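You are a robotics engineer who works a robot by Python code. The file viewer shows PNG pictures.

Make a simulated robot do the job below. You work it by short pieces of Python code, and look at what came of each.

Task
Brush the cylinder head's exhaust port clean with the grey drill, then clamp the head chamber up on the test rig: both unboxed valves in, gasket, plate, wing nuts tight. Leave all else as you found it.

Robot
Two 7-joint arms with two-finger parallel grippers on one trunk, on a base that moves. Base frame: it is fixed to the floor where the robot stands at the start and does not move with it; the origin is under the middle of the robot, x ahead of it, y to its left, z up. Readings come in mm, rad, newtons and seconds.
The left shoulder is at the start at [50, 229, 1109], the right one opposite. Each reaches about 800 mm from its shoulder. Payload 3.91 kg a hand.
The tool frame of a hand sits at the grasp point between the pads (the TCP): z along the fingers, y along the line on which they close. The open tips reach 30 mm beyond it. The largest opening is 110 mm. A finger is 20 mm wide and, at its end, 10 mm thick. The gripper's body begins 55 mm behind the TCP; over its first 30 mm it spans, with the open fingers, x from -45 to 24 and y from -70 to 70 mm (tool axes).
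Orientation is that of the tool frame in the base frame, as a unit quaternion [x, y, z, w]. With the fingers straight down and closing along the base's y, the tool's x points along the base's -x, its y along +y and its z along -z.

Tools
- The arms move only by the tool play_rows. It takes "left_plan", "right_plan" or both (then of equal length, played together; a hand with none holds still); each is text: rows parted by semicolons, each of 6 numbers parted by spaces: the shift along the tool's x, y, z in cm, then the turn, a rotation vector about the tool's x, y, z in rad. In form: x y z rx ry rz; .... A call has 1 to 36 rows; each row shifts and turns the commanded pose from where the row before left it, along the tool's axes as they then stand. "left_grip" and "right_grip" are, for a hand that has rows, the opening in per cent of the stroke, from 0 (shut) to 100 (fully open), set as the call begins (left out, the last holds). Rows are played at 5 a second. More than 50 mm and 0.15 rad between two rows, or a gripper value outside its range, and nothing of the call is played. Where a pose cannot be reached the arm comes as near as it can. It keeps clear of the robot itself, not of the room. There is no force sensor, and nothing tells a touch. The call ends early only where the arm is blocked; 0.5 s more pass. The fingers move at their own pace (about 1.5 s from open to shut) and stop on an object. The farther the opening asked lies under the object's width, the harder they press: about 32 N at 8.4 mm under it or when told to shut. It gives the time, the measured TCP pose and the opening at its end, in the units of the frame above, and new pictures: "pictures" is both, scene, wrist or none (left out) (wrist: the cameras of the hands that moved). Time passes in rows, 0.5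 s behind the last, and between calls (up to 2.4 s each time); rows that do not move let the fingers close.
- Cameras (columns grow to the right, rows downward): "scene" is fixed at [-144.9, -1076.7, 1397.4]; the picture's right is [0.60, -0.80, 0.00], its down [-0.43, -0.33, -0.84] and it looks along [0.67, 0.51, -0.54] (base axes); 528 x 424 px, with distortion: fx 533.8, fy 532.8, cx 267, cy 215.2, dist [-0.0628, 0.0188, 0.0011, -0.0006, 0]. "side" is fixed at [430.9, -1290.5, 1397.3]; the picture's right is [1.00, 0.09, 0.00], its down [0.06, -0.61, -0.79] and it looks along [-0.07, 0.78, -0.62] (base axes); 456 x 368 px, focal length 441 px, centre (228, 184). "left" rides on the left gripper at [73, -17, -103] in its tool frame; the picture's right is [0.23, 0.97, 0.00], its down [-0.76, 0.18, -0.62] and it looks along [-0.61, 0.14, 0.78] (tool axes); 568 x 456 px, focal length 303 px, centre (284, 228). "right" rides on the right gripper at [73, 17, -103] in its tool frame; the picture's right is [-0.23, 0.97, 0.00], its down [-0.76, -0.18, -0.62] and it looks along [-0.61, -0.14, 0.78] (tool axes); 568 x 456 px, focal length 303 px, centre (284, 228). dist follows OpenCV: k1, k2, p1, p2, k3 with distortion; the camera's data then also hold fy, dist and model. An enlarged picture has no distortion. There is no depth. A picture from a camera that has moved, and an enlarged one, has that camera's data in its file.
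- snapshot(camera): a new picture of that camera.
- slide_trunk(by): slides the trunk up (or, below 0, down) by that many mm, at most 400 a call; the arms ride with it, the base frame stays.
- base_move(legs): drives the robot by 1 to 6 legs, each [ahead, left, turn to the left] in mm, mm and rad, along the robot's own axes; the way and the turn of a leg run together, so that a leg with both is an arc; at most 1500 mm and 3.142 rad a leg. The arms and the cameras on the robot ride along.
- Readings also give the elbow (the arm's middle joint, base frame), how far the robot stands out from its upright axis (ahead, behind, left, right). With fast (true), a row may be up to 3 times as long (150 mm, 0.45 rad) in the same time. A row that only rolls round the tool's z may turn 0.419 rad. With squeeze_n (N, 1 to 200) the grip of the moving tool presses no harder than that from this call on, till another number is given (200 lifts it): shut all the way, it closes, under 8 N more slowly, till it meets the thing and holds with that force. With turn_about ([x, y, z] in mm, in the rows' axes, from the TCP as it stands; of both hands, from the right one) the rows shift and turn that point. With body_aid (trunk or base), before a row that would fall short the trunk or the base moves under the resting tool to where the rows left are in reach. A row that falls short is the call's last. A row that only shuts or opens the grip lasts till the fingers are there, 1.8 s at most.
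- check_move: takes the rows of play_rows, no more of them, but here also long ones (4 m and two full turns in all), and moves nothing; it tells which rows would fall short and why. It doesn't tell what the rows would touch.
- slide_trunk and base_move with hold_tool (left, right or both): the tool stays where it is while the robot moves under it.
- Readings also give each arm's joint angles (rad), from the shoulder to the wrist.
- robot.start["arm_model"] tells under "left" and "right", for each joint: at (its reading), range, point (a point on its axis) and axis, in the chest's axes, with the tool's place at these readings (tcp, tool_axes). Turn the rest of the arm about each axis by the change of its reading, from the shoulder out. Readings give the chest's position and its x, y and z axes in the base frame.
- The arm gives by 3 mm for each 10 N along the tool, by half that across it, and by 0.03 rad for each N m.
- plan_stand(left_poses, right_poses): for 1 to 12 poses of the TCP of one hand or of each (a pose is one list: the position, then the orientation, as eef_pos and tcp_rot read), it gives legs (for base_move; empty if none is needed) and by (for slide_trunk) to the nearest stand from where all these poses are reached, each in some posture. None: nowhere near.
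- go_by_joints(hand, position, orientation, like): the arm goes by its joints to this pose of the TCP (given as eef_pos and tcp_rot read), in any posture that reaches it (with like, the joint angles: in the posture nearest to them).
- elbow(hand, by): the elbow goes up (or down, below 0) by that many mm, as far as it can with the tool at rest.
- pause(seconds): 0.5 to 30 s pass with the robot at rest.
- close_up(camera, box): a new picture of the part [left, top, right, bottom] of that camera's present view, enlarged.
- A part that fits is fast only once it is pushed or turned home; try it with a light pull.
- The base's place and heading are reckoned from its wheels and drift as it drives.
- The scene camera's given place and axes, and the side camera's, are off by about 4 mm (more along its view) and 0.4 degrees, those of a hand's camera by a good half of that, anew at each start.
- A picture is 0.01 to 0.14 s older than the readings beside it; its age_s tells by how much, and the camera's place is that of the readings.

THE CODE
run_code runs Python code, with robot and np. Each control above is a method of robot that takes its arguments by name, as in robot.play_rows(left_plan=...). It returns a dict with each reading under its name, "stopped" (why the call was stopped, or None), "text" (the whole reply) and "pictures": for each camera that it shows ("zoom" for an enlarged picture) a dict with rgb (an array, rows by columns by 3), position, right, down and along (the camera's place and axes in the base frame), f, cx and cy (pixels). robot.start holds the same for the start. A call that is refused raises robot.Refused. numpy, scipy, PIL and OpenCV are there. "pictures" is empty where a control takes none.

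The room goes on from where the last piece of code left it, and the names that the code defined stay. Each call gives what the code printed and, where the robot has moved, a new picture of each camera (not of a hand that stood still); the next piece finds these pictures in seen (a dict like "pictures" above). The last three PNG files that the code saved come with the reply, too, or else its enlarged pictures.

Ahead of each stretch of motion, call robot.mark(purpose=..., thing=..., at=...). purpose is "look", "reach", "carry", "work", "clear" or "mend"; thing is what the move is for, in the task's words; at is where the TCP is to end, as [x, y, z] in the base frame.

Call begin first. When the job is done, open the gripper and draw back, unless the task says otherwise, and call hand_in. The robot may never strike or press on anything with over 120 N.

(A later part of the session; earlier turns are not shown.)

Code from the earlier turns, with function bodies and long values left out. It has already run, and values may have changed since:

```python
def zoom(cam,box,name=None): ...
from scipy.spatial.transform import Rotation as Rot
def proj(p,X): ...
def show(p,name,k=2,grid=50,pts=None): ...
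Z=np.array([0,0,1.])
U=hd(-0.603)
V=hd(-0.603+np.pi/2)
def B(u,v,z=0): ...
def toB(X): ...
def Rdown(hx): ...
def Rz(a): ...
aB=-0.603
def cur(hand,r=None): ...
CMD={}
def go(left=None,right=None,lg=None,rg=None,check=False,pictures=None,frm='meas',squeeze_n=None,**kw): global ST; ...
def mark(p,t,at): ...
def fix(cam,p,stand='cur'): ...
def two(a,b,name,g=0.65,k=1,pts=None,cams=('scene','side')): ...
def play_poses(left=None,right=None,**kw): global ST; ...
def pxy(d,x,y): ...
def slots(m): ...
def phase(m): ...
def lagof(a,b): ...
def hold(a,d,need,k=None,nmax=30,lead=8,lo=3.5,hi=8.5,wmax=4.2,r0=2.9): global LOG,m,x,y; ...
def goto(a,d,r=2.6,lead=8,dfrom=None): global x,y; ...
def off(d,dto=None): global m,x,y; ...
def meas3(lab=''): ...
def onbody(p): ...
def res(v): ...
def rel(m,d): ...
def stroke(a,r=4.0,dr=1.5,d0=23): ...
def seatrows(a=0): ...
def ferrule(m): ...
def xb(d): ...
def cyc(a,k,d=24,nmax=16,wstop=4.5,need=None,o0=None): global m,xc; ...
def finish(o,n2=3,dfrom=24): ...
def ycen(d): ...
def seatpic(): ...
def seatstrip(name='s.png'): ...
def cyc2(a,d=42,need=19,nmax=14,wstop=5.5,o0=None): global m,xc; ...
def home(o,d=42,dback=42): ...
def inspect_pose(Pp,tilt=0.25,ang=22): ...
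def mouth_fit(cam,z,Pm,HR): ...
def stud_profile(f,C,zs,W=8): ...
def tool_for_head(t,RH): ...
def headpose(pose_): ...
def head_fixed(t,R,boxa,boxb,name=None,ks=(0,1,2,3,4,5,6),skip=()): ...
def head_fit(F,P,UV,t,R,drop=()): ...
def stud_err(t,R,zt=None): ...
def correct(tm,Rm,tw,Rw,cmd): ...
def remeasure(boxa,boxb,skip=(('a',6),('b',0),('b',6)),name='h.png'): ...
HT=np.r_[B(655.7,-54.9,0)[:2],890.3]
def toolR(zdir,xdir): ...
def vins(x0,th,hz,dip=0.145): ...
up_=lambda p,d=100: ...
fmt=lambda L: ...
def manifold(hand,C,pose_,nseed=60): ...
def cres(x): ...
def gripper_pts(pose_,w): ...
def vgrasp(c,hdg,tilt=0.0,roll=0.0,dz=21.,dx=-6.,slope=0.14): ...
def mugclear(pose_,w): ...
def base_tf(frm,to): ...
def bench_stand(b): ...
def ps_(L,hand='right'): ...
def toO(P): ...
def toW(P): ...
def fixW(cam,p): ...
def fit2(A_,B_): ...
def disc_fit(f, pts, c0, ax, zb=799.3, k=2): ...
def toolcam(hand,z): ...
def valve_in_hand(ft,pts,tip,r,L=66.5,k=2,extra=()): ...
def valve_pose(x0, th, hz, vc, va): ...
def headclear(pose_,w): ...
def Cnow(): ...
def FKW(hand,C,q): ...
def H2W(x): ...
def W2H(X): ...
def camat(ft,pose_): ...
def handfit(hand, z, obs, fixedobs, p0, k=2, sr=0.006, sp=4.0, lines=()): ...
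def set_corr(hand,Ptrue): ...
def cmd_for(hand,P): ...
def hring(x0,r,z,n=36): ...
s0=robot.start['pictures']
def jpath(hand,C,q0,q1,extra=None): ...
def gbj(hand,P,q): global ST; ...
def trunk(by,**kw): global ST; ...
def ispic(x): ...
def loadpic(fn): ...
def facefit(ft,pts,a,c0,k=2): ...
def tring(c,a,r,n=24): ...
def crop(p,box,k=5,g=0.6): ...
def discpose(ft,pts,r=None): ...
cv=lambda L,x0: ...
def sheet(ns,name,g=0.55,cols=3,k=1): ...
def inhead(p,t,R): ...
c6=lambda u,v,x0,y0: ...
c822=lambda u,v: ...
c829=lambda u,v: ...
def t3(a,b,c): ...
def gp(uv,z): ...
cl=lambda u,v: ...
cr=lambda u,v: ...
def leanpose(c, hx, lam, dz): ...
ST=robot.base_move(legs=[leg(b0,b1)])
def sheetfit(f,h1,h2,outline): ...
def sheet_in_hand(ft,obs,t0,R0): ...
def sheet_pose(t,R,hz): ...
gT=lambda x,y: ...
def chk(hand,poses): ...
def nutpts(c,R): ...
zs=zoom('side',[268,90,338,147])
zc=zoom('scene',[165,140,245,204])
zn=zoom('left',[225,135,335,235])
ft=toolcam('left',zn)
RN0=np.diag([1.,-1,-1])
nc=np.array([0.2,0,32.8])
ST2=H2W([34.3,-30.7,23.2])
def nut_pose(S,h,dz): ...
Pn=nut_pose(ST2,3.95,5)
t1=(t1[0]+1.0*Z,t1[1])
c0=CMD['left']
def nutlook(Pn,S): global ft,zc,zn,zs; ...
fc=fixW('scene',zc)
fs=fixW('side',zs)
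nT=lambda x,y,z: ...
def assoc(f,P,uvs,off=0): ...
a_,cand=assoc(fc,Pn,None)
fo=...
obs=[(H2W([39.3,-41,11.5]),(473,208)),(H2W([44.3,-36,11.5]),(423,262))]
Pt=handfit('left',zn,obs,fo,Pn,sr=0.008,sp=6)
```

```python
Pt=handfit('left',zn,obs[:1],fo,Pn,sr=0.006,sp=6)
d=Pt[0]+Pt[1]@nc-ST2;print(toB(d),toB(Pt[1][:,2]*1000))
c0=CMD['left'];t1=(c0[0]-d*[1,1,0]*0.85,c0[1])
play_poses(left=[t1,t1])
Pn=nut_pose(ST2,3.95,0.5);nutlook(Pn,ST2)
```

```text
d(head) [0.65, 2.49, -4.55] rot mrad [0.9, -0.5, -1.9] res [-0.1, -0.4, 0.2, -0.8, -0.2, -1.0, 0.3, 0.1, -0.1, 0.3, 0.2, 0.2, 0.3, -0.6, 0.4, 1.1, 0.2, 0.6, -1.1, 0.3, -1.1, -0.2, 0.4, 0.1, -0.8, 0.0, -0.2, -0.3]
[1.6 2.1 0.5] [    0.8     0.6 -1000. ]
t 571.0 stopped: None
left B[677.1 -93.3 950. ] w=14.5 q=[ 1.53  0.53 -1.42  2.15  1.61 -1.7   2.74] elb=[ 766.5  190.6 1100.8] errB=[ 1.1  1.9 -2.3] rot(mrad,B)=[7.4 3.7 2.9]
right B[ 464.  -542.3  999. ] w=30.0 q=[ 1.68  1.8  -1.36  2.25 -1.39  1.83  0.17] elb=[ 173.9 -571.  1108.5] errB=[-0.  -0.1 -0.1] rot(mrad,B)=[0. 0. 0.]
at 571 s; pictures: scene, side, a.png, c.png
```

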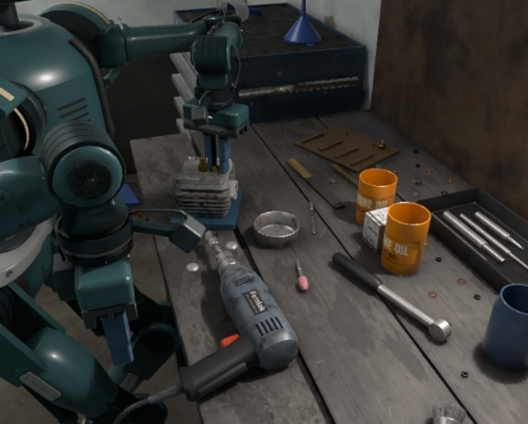

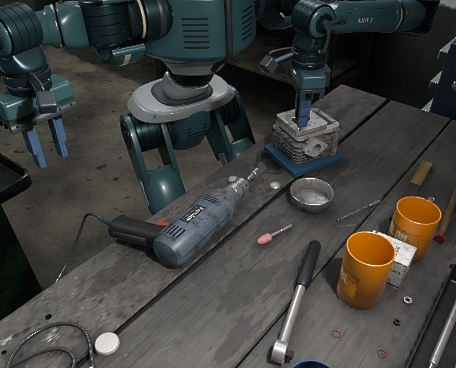

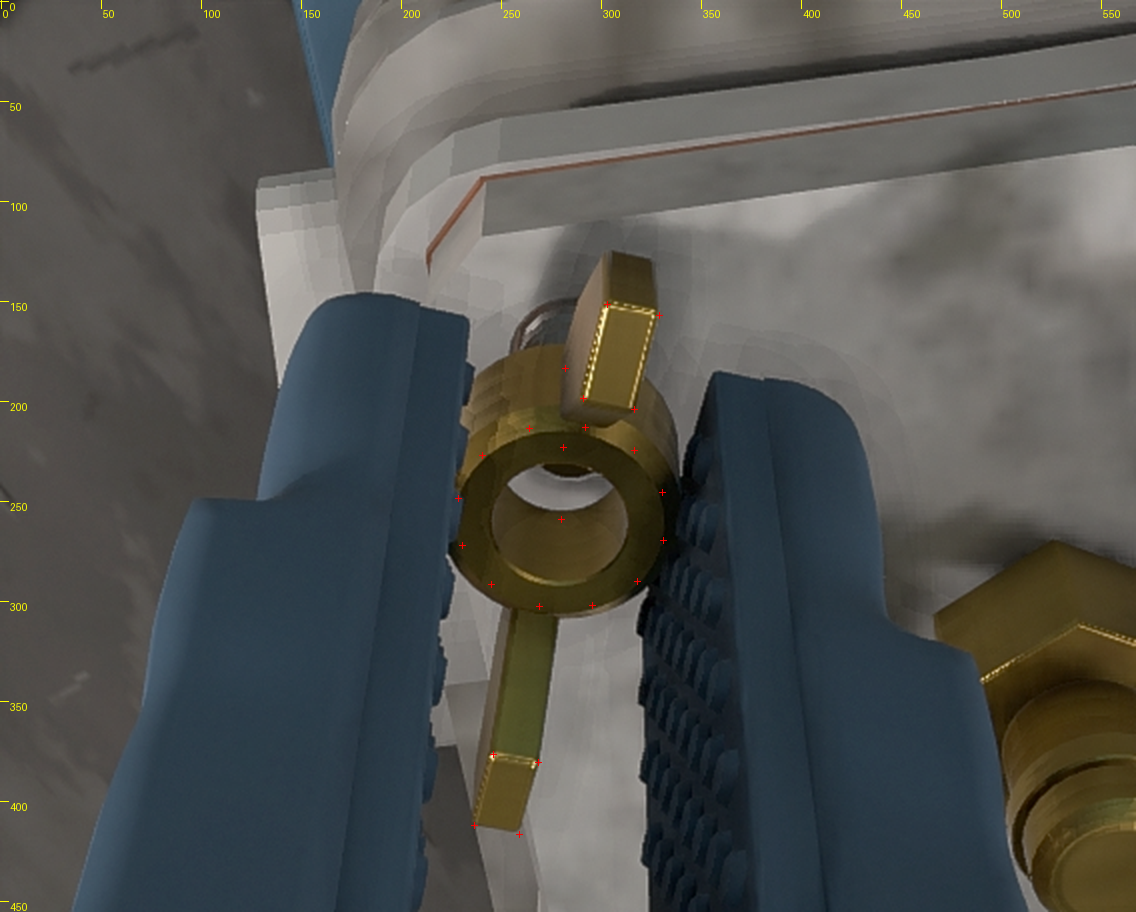

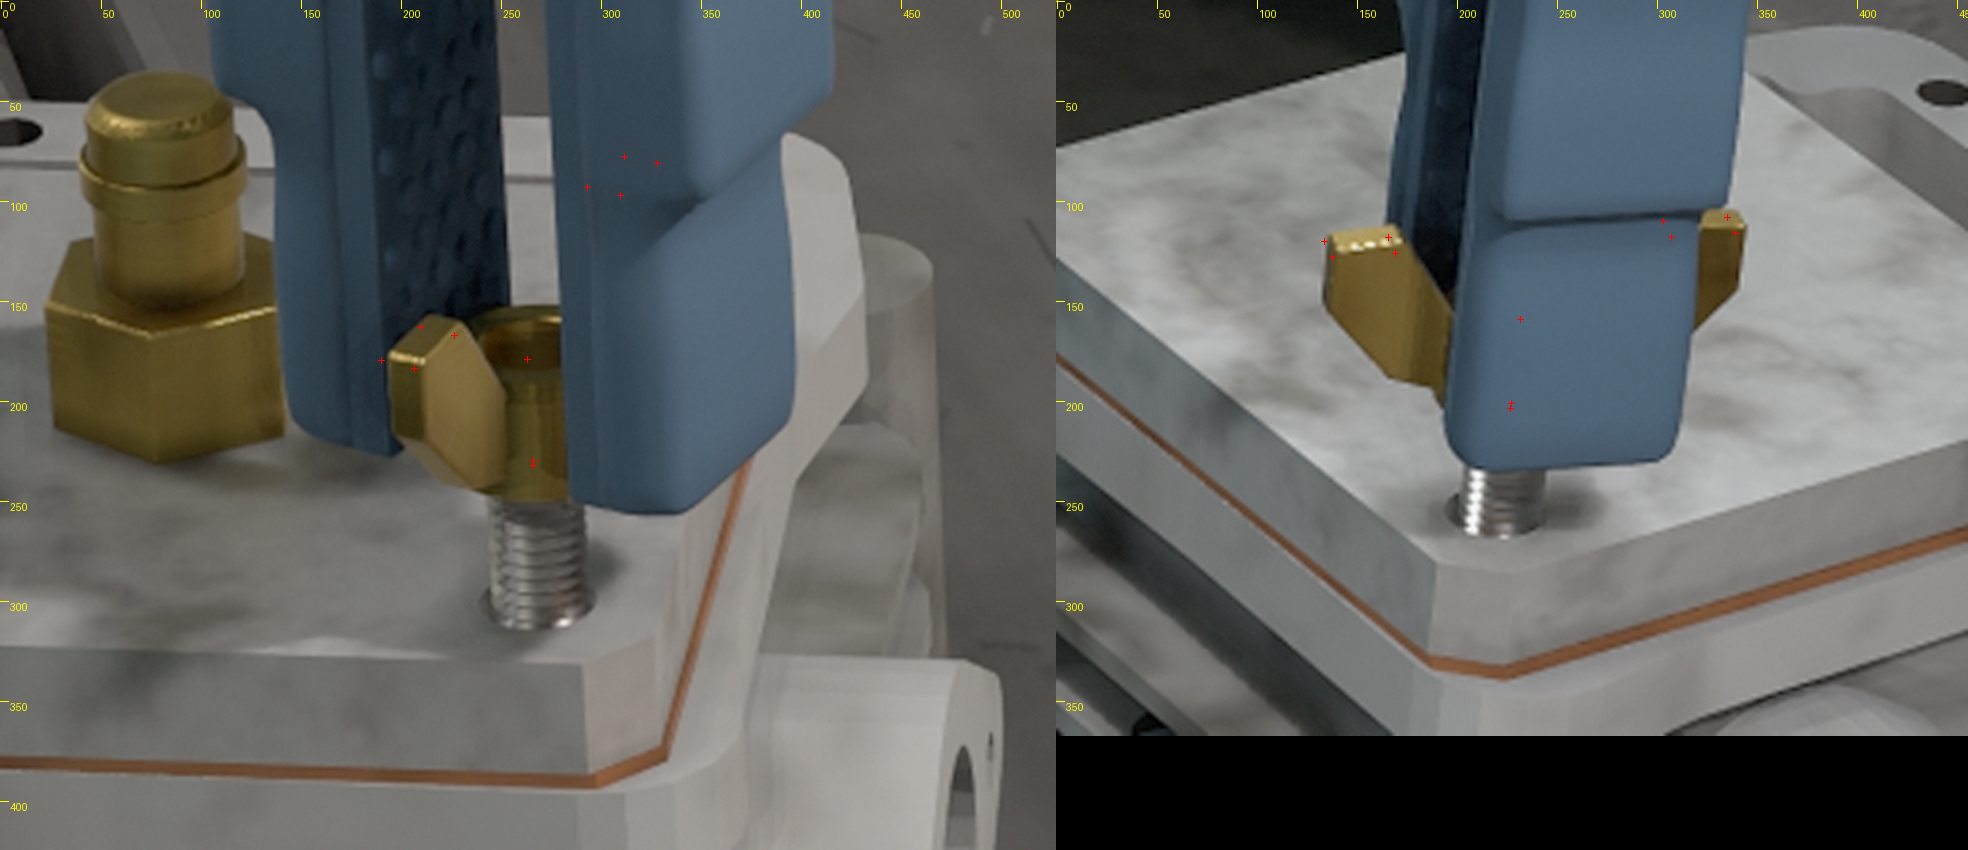

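```python
c0=CMD['left'];t1=(c0[0]-0.7*U,c0[1])
mark('work','wing nut',t1[0]-5*Z)
play_poses(left=[up_(t1,-0.7),up_(t1,-2.2),up_(t1,-3.8),up_(t1,-5)])
Pn=nut_pose(ST2,3.95,-3);nutlook(Pn,ST2)
```

```text
t 572.1 stopped: None
left B[676.1 -94.2 947.8] w=14.5 q=[ 1.52  0.52 -1.43  2.15  1.6  -1.7   2.75] elb=[ 765.5  191.5 1098.4] errB=[0.7 1.  0.5] rot(mrad,B)=[8.7 2.1 2.9]
right B[ 464.  -542.1  999.2] w=30.0 q=[ 1.68  1.8  -1.36  2.25 -1.39  1.83  0.17] elb=[ 177.9 -571.  1107.8] errB=[-0.1  0.1  0.1] rot(mrad,B)=[0. 0. 0.]
at 572 s; pictures: scene, left, side, a.png, c.png
```

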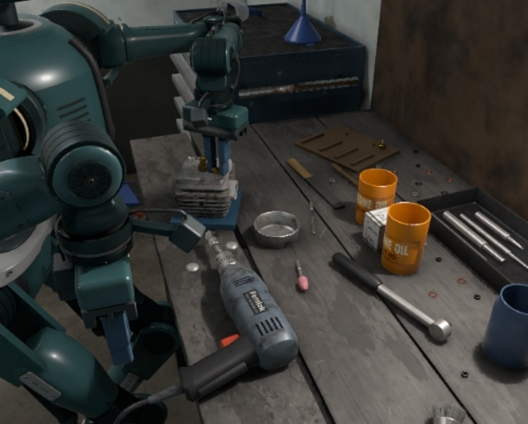

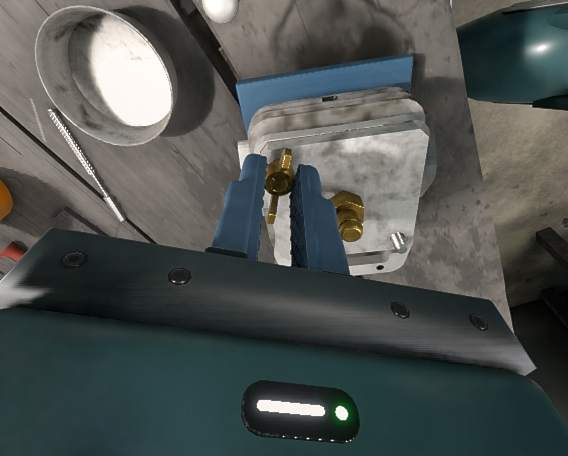

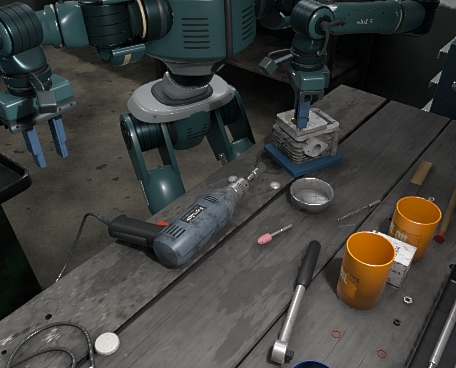

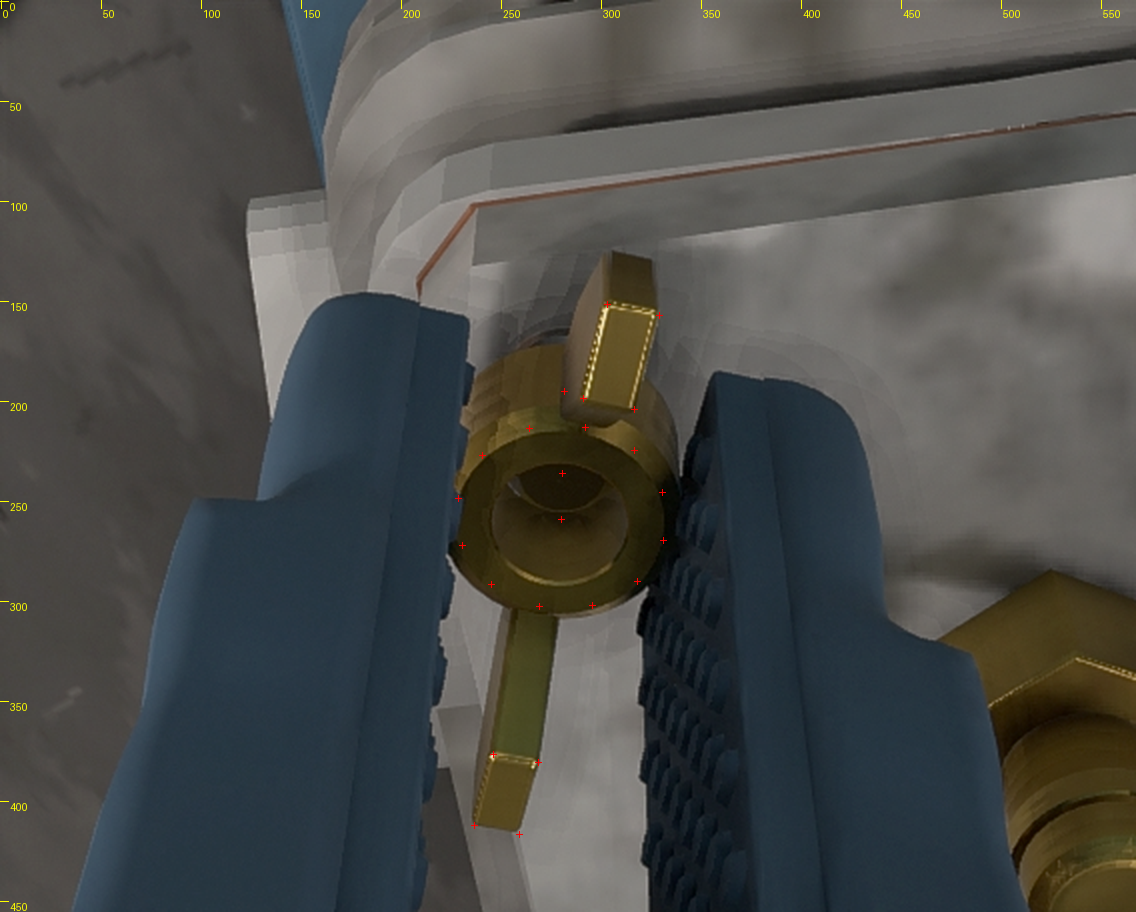

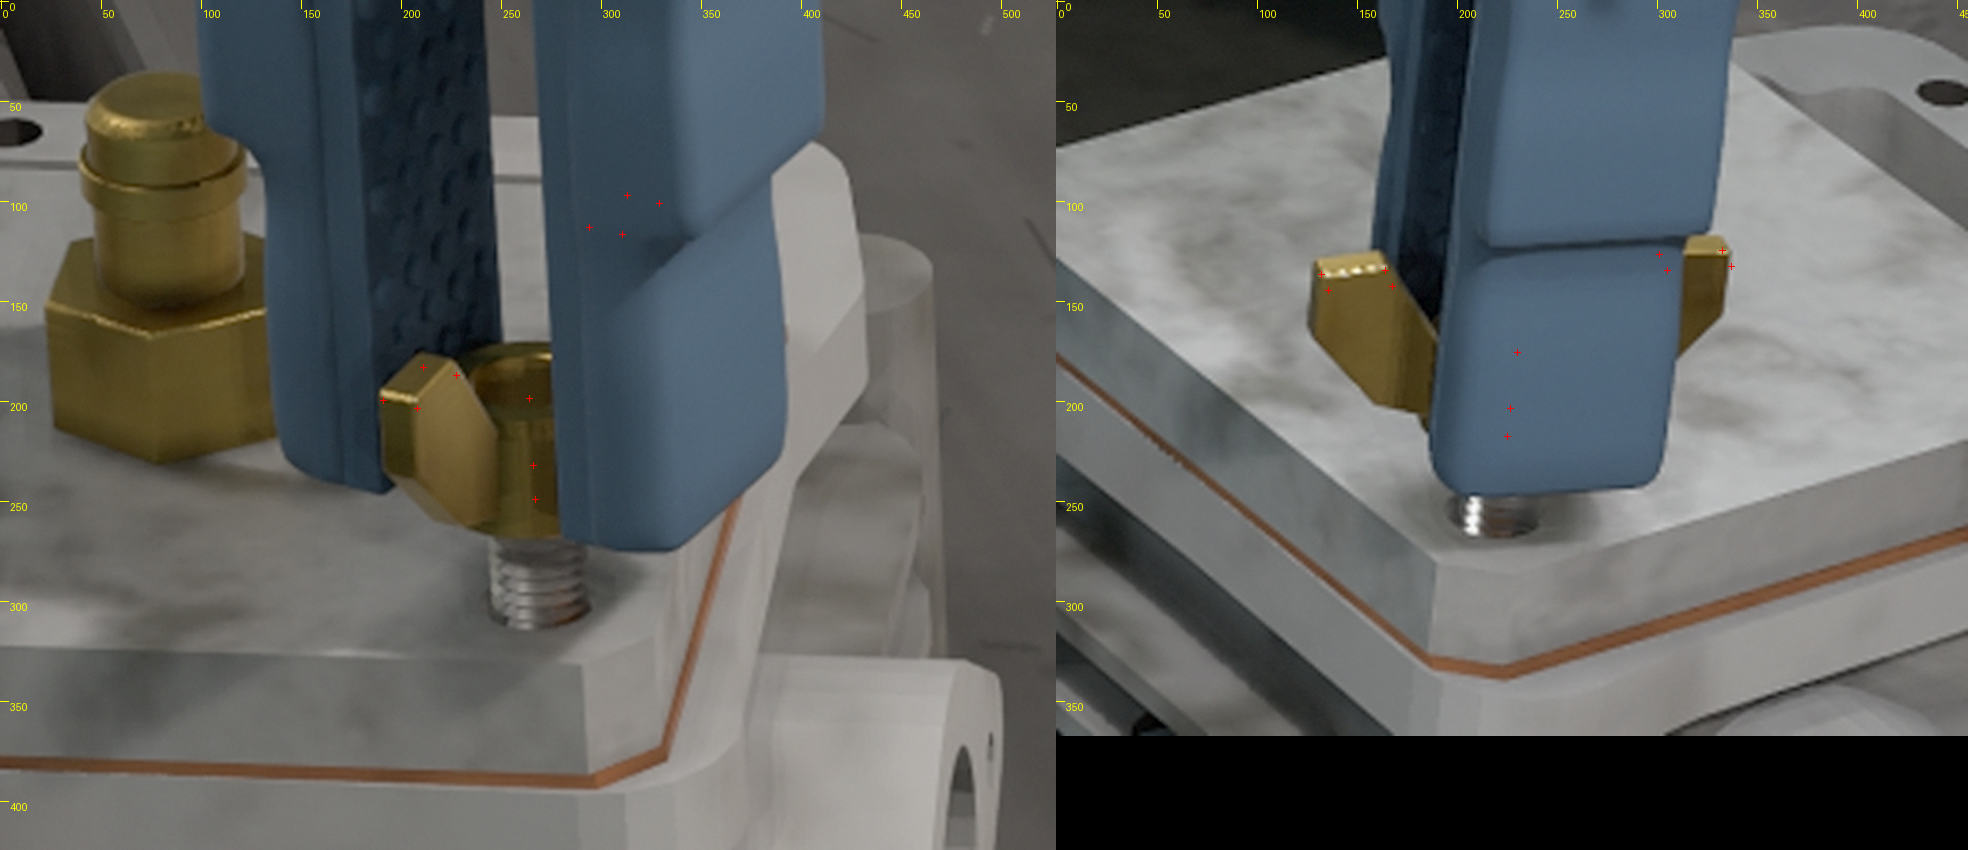

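```python
def roll(hand,ang,pre=(),g=None,step=0.41,**kw):
    # rows: optional shifts first, then pure rolls about the tool's z
    n=int(np.ceil(abs(ang)/step+0.45));w=np.ones(n);w[-1]=0.55 if n>2 else 1;w=w/w.sum()*ang
    P=list(pre);p,R=P[-1] if P else CMD[hand]
    for a in w: R=R@Rz(a);P.append((p,R))
    if g is not None: kw[hand+'_grip']=g
    play_poses(**{hand:P},**kw)
c0=CMD['left']
mark('work','wing nut',c0[0]-2*Z)
roll('left',np.pi,pre=[(c0[0]-2.2*Z+0.3*U,c0[1])])
Pn=nut_pose(ST2,3.95-np.pi,-3);nutlook(Pn,ST2)
```

```text
t 574.5 stopped: None
left B[675.2 -95.1 942.5] w=14.5 q=[ 1.49  0.52 -1.41  2.15  1.58 -1.72 -0.4 ] elb=[ 764.2  187.6 1089.9] errB=[-0.4  0.1 -2.6] rot(mrad,B)=[4.6 3.9 0.9]
right B[ 464.1 -541.9  999.4] w=30.0 q=[ 1.64  1.8  -1.32  2.25 -1.39  1.82  0.17] elb=[ 175.4 -567.  1113.6] errB=[0.1 0.3 0.3] rot(mrad,B)=[0. 0. 0.]
at 574 s; pictures: scene, left, side, a.png, c.png
```

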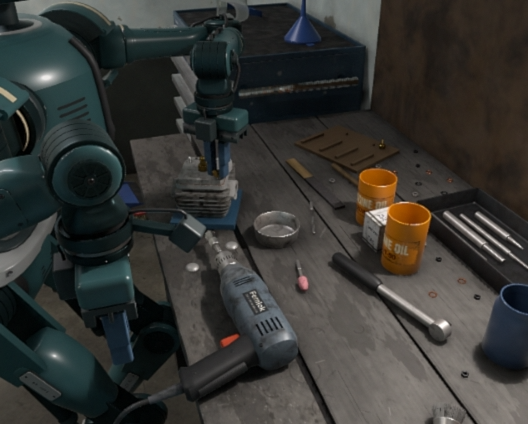

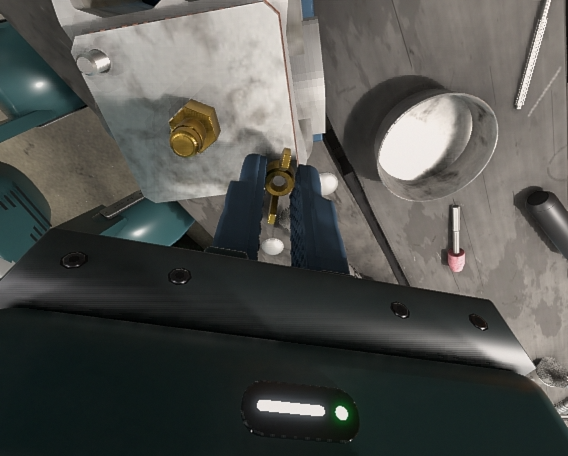

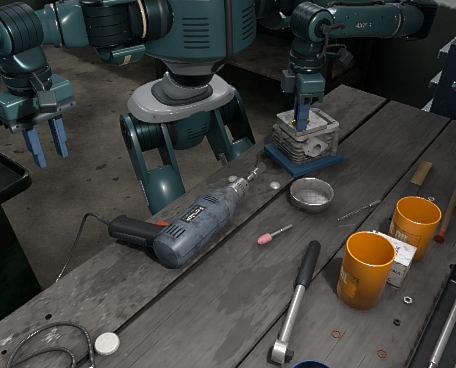

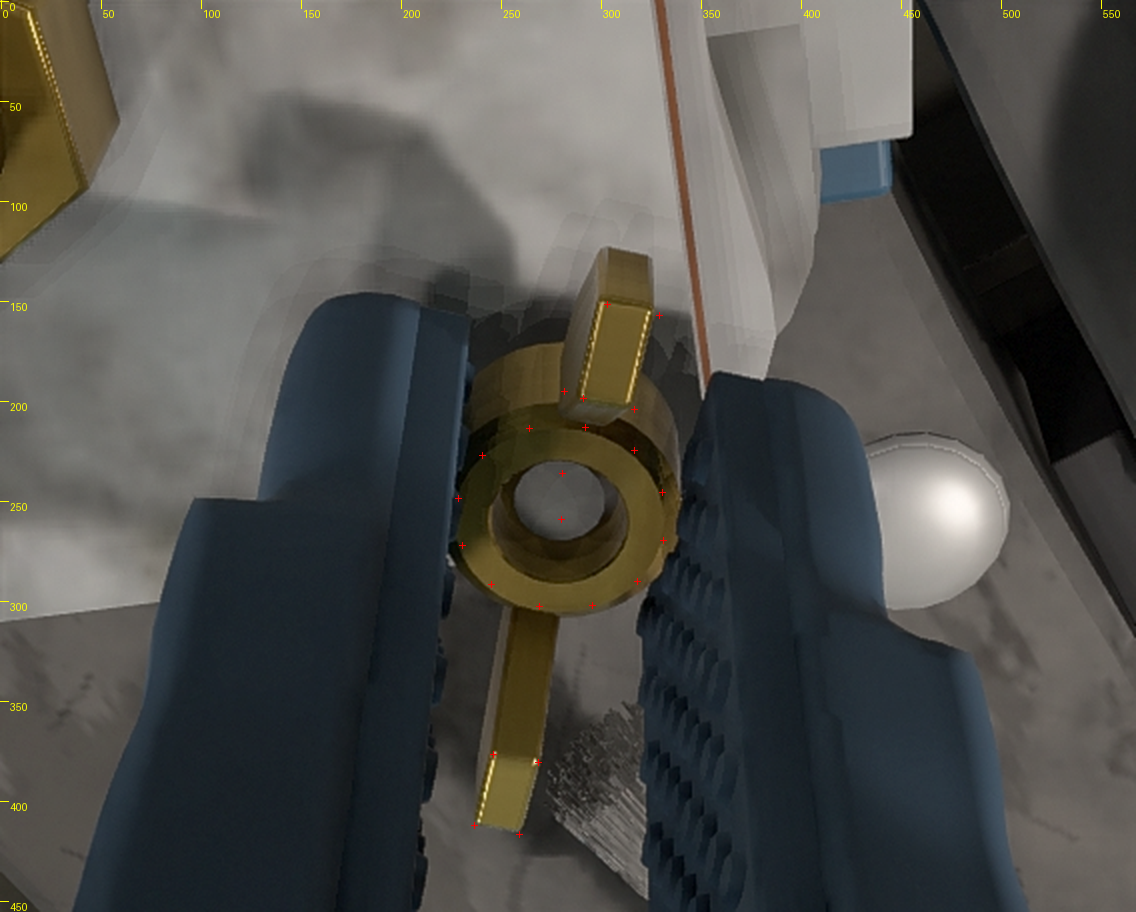

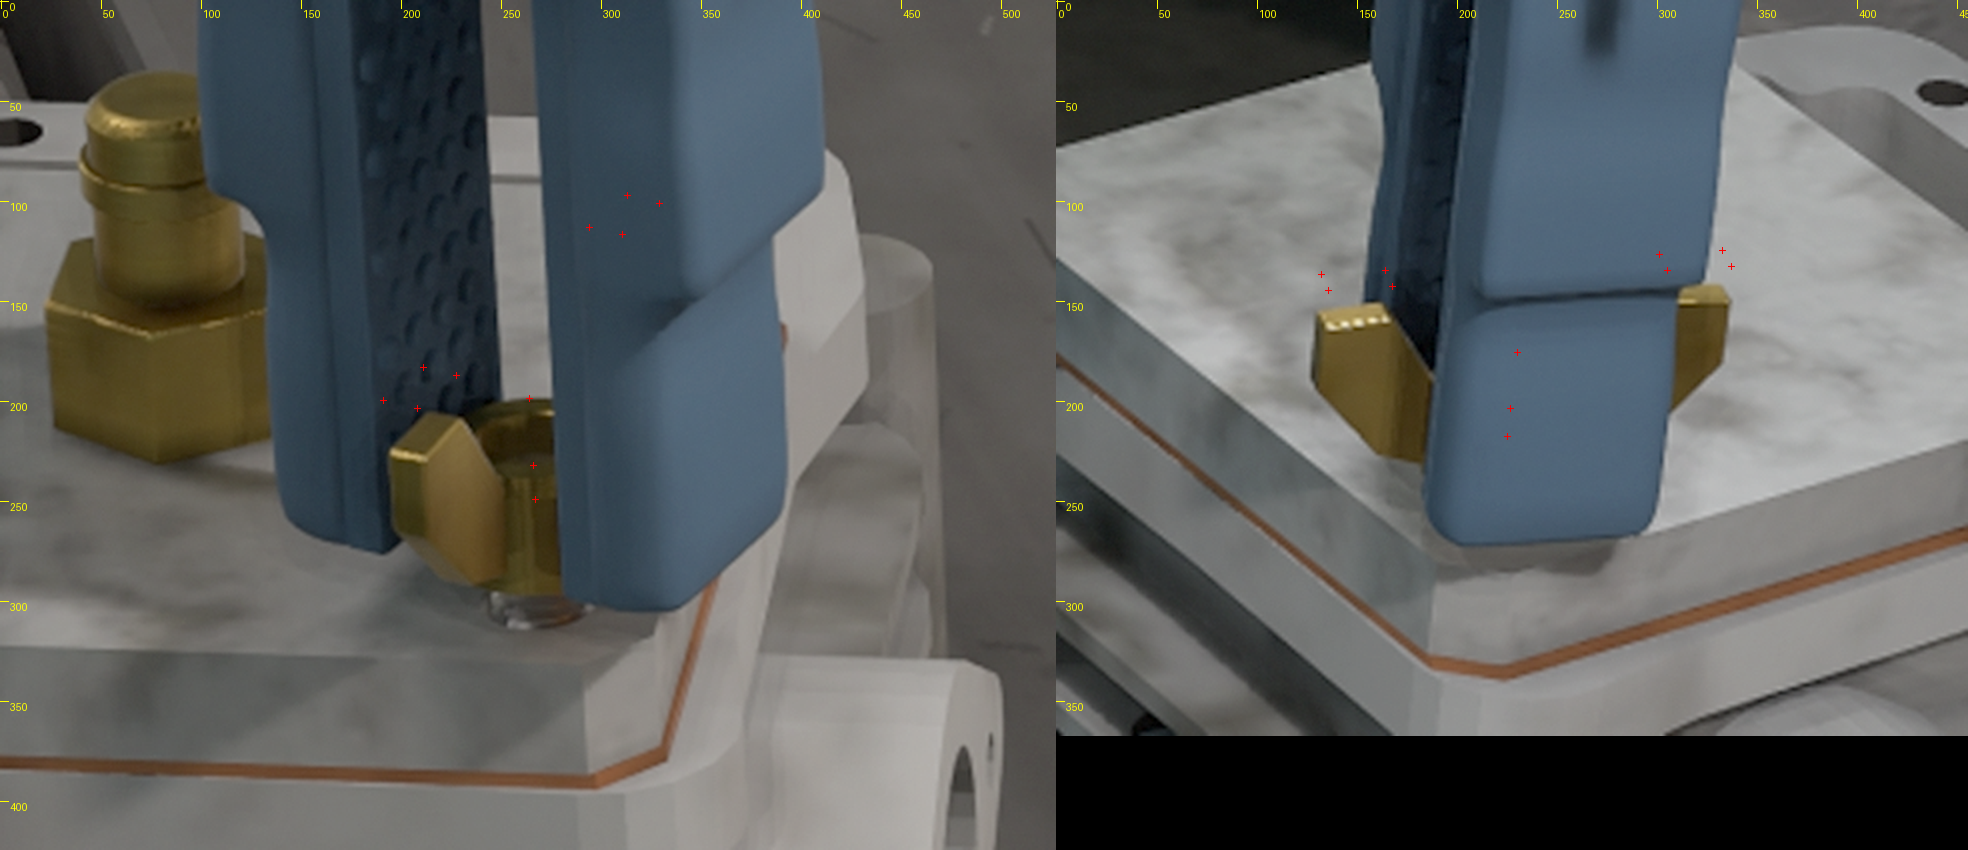

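```python
c0=CMD['left']
roll('left',2.35,pre=[(c0[0]-2.5*Z,c0[1])])
hcur=3.95-np.pi-2.35
Pn=nut_pose(ST2,hcur,-8);nutlook(Pn,ST2)
```

```text
t 576.5 stopped: None
left B[675.3 -94.6 942. ] w=14.5 q=[ 1.47  0.52 -1.4   2.15  1.57 -1.73 -2.75] elb=[ 761.2  188.8 1086.6] errB=[-0.3  0.6 -0.6] rot(mrad,B)=[12.5 -1.9 -7.1]
right B[ 463.9 -541.8  999.4] w=30.0 q=[ 1.64  1.8  -1.33  2.25 -1.39  1.82  0.17] elb=[ 172.8 -569.8 1113.8] errB=[-0.1  0.4  0.3] rot(mrad,B)=[0. 0. 0.]
at 576 s; pictures: scene, left, side, a.png, c.png
```

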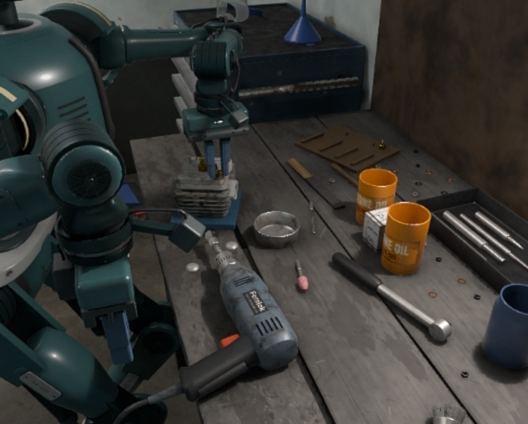

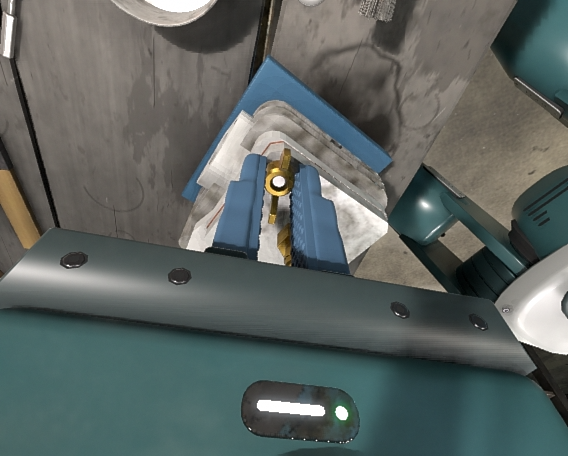

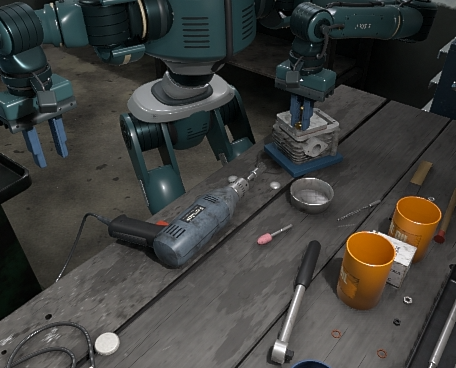

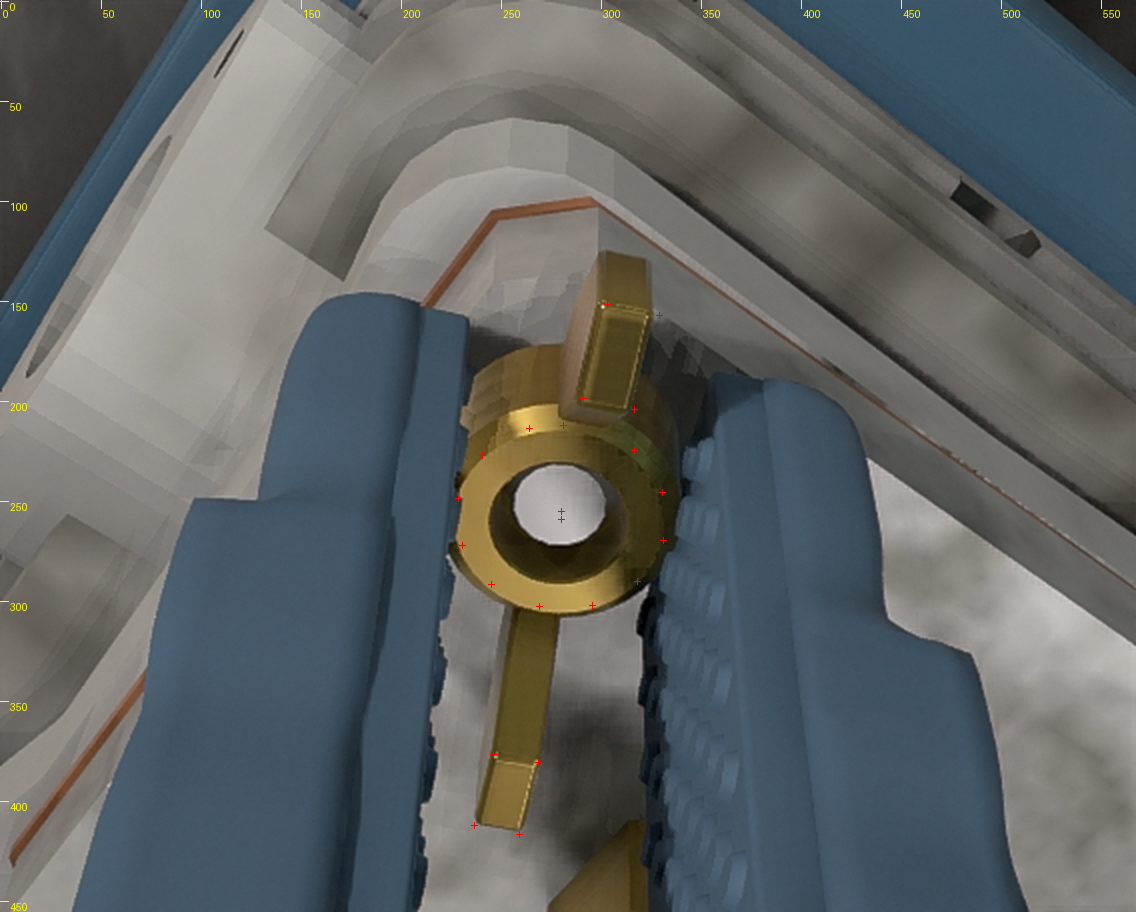

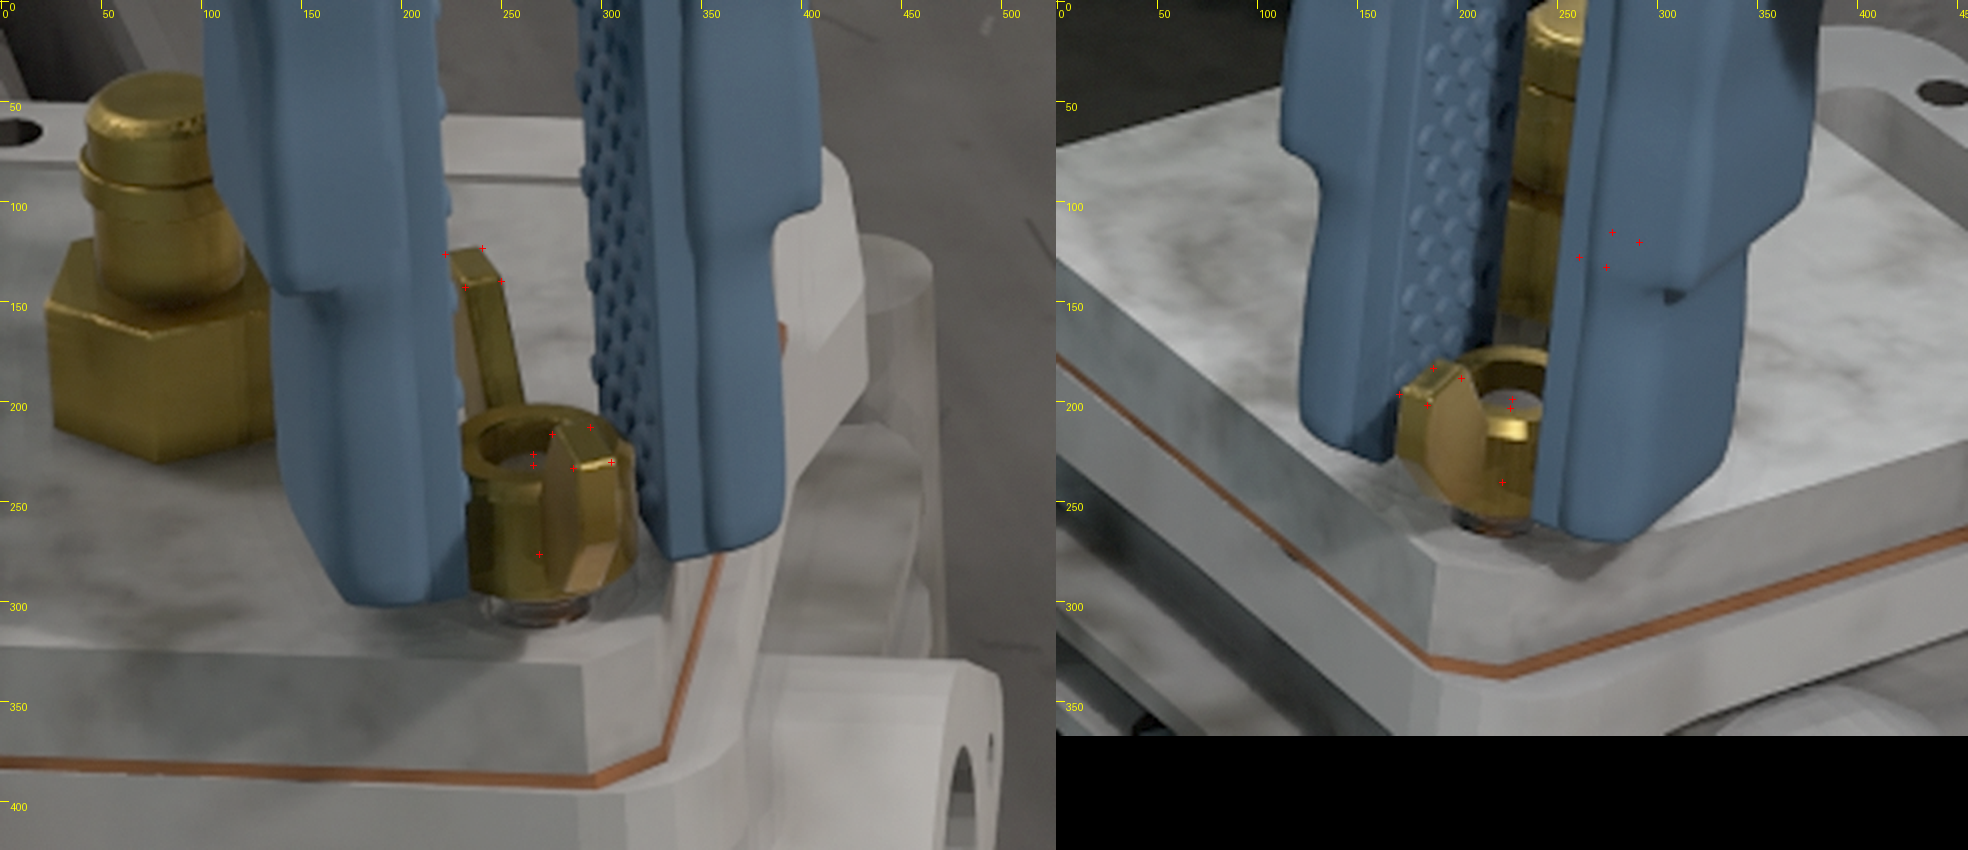

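```python
NAX=B(675.3,-94.8,0);GAP=4.2
def stroke(hand,gap,ang=np.pi,back=np.pi,zoff=938.6,ax=None,step=0.41):
    ax=NAX if ax is None else ax
    p,R=CMD[hand];top=np.array([ax[0],ax[1],zoff+gap+18.]);n=int(np.ceil(back/0.41));P=[(np.array([p[0],p[1],p[2]+1.5]),R),(top,R)]
    for i in range(n): R=R@Rz(-back/n);P.append((top,R))
    P+=[(top-14*Z,R),(top-18*Z,R)]
    play_poses(**{hand:P,hand+'_grip':20})
    roll(hand,ang,pre=[CMD[hand]],g=0,step=step)
import io,contextlib
def quiet(f,*a,**k):
    s=io.StringIO()
    with contextlib.redirect_stdout(s): f(*a,**k)
    print('\n'.join(l for l in s.getvalue().splitlines() if not l.startswith('right')))
mark('work','wing nut',NAX+(938.6+GAP)*Z)
quiet(stroke,'left',GAP);GAP-=0.625
nutlook(Pn,ST2)
```

```text
t 579.3 stopped: None
left B[675.7 -94.6 941.9] w=21.7 q=[ 1.53  0.53 -1.47  2.16  1.59 -1.66  0.4 ] elb=[ 764.8  192.  1102.4] errB=[ 0.4  0.2 -0.9] rot(mrad,B)=[ 0.9 -2.7 -0.9]
t 581.9 stopped: None
left B[674.9 -92.8 941.2] w=14.5 q=[ 1.52  0.53 -1.46  2.15  1.59 -1.68 -2.75] elb=[ 759.8  190.  1101.6] errB=[-0.4  2.  -1.6] rot(mrad,B)=[ 8.9 -0.1 -4.4]
at 582 s; pictures: scene, side, a.png, c.png
```

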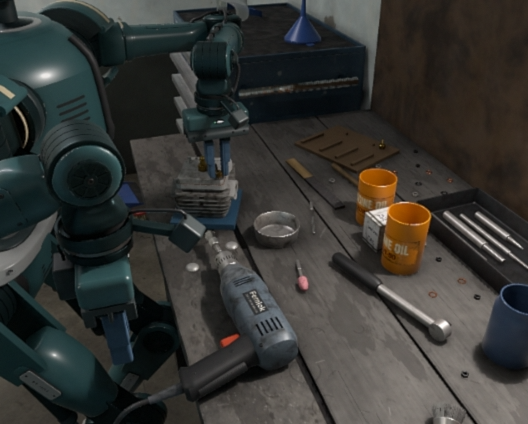

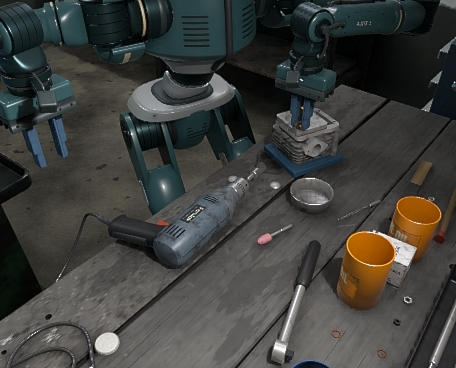

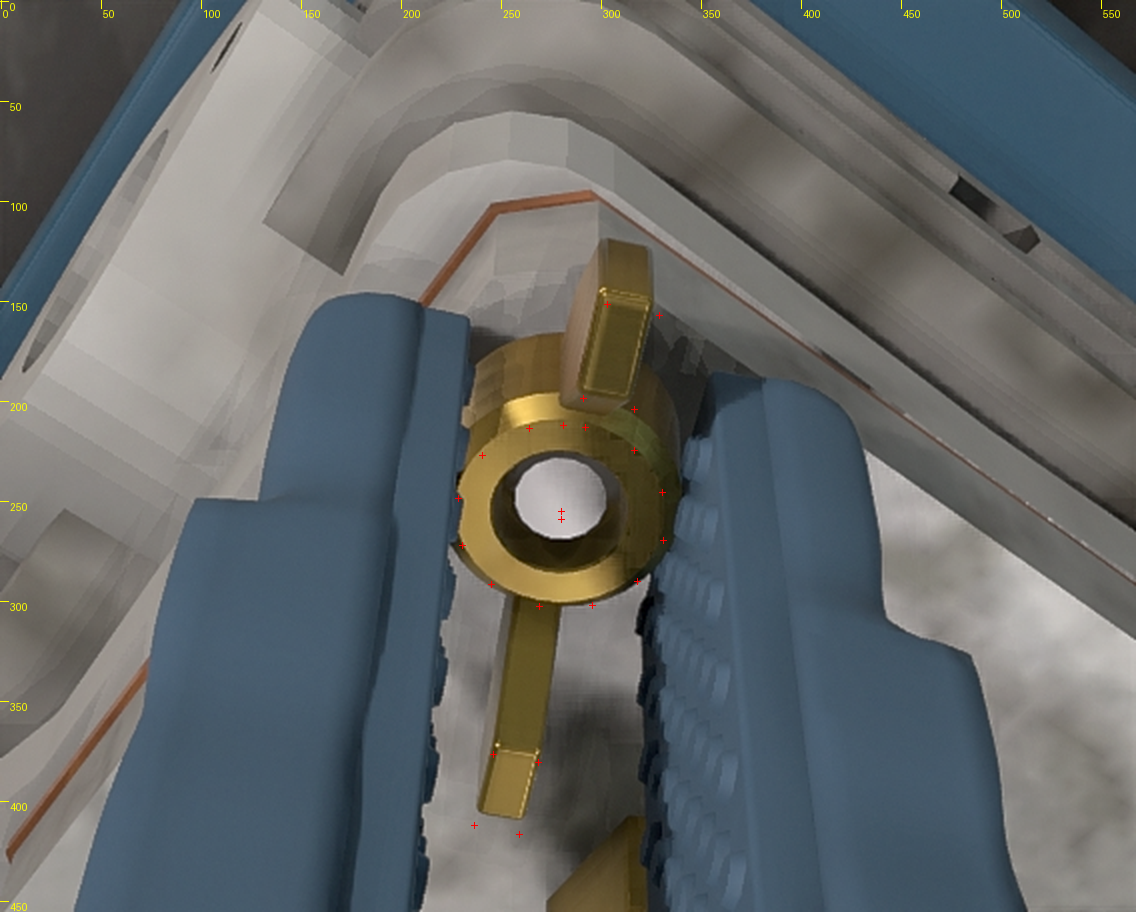

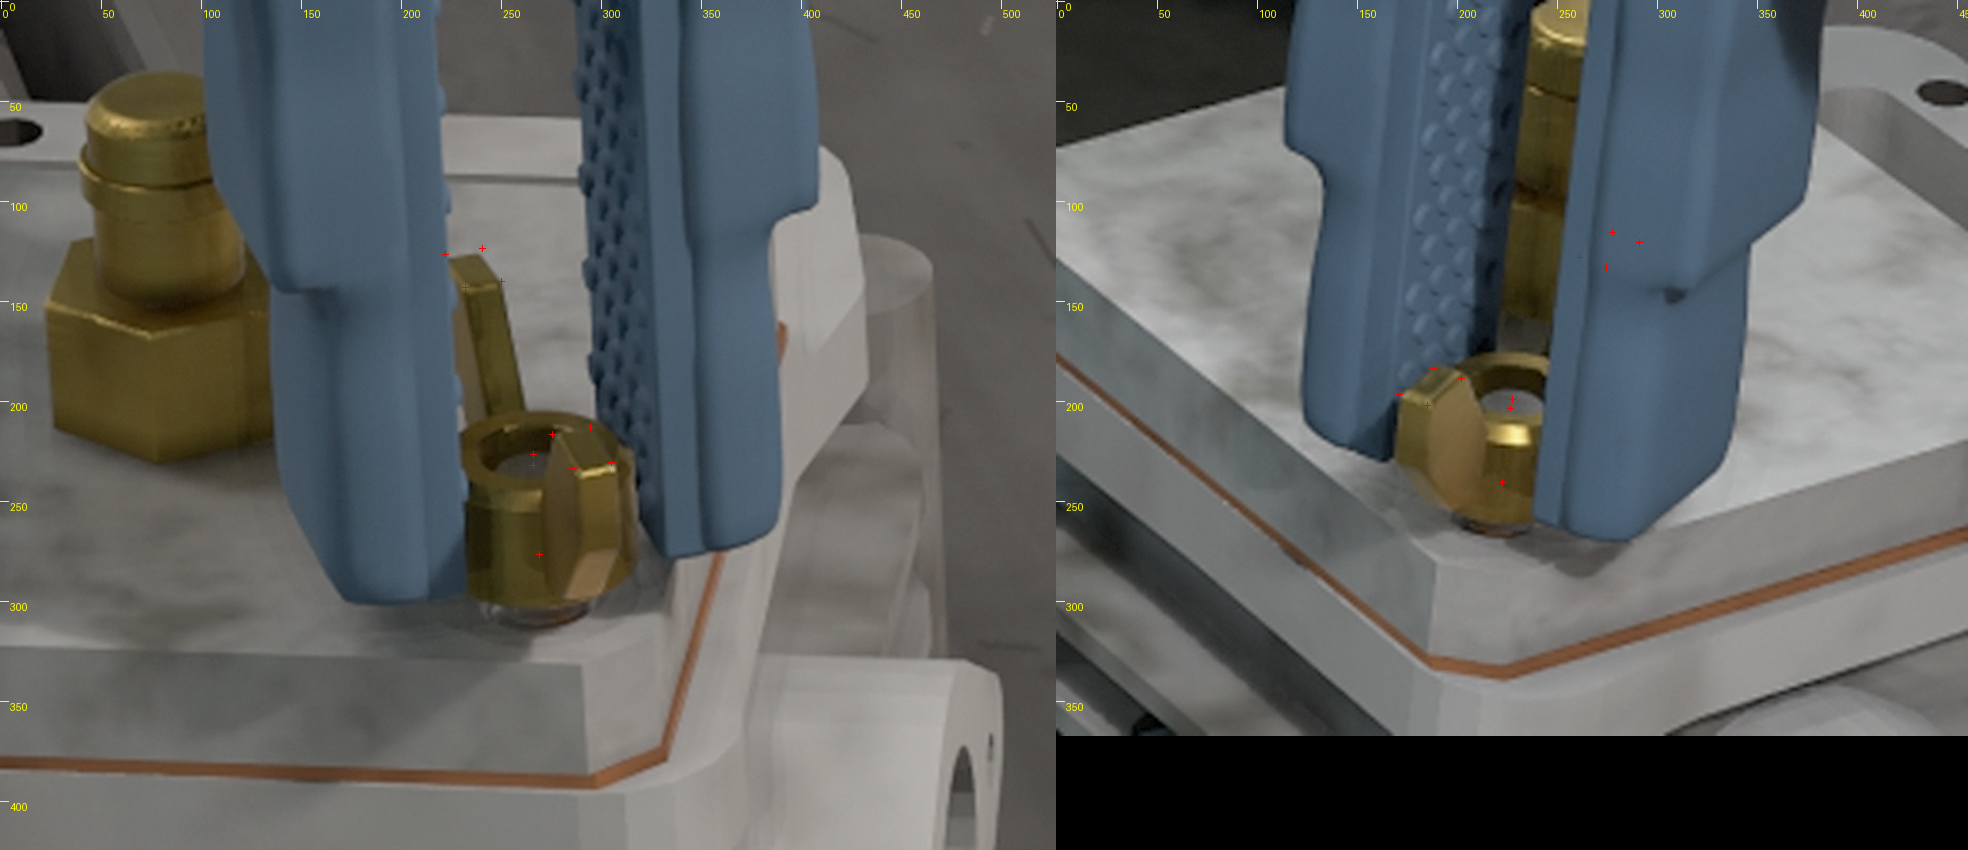

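```python
def front(f,S,z,r):
    d=(f['position']-S)*[1,1,0];d/=np.linalg.norm(d);return proj(f,np.array([S[0],S[1],z])+r*d)*2+.5
fc=fixW('scene',zc)
zp=HT[2]+11.5
print([(g,front(fc,ST2,zp+g,7.9).round(1).tolist()) for g in (0,2,3,4)],'hole',front(fc,ST2,zp,4.5).round(1),'hub top front',[(g,front(fc,ST2,zp+g+9,6.75).round(1).tolist()) for g in (0,3.5)])
def rollerr(hand='left'):
    return float(Rot.from_matrix(CMD[hand][1].T@cur(hand)[1]).as_rotvec()[2])
for i in range(4):
    quiet(stroke,'left',GAP);GAP-=0.625
    print('gap',GAP,'roll err %.3f'%rollerr())
    if rollerr()<-0.015 or abs(ST['left_gripper_width']-14.5)>0.6 or ST['stopped']: break
nutlook(Pn,ST2)
```

```text
[(0, [544.0, 643.3]), (2, [542.6, 621.2]), (3, [542.0, 610.1]), (4, [541.3, 599.0])] hole [542.7 622.4] hub top front [(0, [537.5, 536.3]), (3.5, [535.2, 497.1])]
t 584.7 stopped: None
left B[676.7 -95.3 941.7] w=22.3 q=[ 1.58  0.53 -1.51  2.15  1.61 -1.62  0.39] elb=[ 764.2  191.  1114.9] errB=[ 1.4 -0.5 -0.5] rot(mrad,B)=[0.  0.  0.1]
t 587.4 stopped: None
left B[676.  -93.2 940.9] w=14.5 q=[ 1.54  0.53 -1.48  2.15  1.6  -1.66 -2.75] elb=[ 764.7  191.4 1108.6] errB=[ 0.7  1.6 -1.3] rot(mrad,B)=[9.8 1.7 1.9]
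gap 2.95 roll err -0.002
t 590.0 stopped: None
left B[676.2 -96.  942. ] w=22.5 q=[ 1.64  0.53 -1.58  2.15  1.64 -1.56  0.39] elb=[ 764.7  191.9 1135.6] errB=[ 0.9 -1.2  0.4] rot(mrad,B)=[0.  0.  4.6]
t 592.6 stopped: None
left B[675.7 -93.6 940.7] w=14.6 q=[ 1.58  0.53 -1.52  2.15  1.62 -1.63 -2.75] elb=[ 764.6  188.8 1116.3] errB=[ 0.4  1.2 -0.9] rot(mrad,B)=[14.3  1.7  4.6]
gap 2.325 roll err -0.005
t 595.3 stopped: None
left B[676.  -94.4 940. ] w=22.4 q=[ 1.68  0.53 -1.62  2.15  1.66 -1.52  0.39] elb=[ 761.7  192.4 1141.6] errB=[ 0.7  0.4 -0.9] rot(mrad,B)=[ 1.8 -0.9  4.6]
t 598.2 stopped: None
left B[675.2 -93.1 939.1] w=14.2 q=[ 1.62  0.54 -1.56  2.15  1.63 -1.58 -2.75] elb=[ 765.7  194.1 1128.5] errB=[-0.1  1.7 -1.8] rot(mrad,B)=[9.8 1.7 1.9]
gap 1.7000000000000002 roll err -0.002
t 601.1 stopped: None
left B[677.2 -94.9 939.8] w=22.3 q=[ 1.74  0.53 -1.69  2.15  1.68 -1.46  0.38] elb=[ 761.2  191.7 1156.6] errB=[ 1.9 -0.1 -0.5] rot(mrad,B)=[ 1.8 -5.4  0.1]
t 603.7 stopped: None
left B[674.9 -92.1 939. ] w=14.4 q=[ 1.65  0.53 -1.6   2.15  1.64 -1.56 -2.75] elb=[ 763.7  196.4 1134.6] errB=[-0.4  2.7 -1.3] rot(mrad,B)=[11.6  0.8  1.9]
gap 1.0750000000000002 roll err -0.002
at 604 s; pictures: scene, side, a.png, c.png
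```

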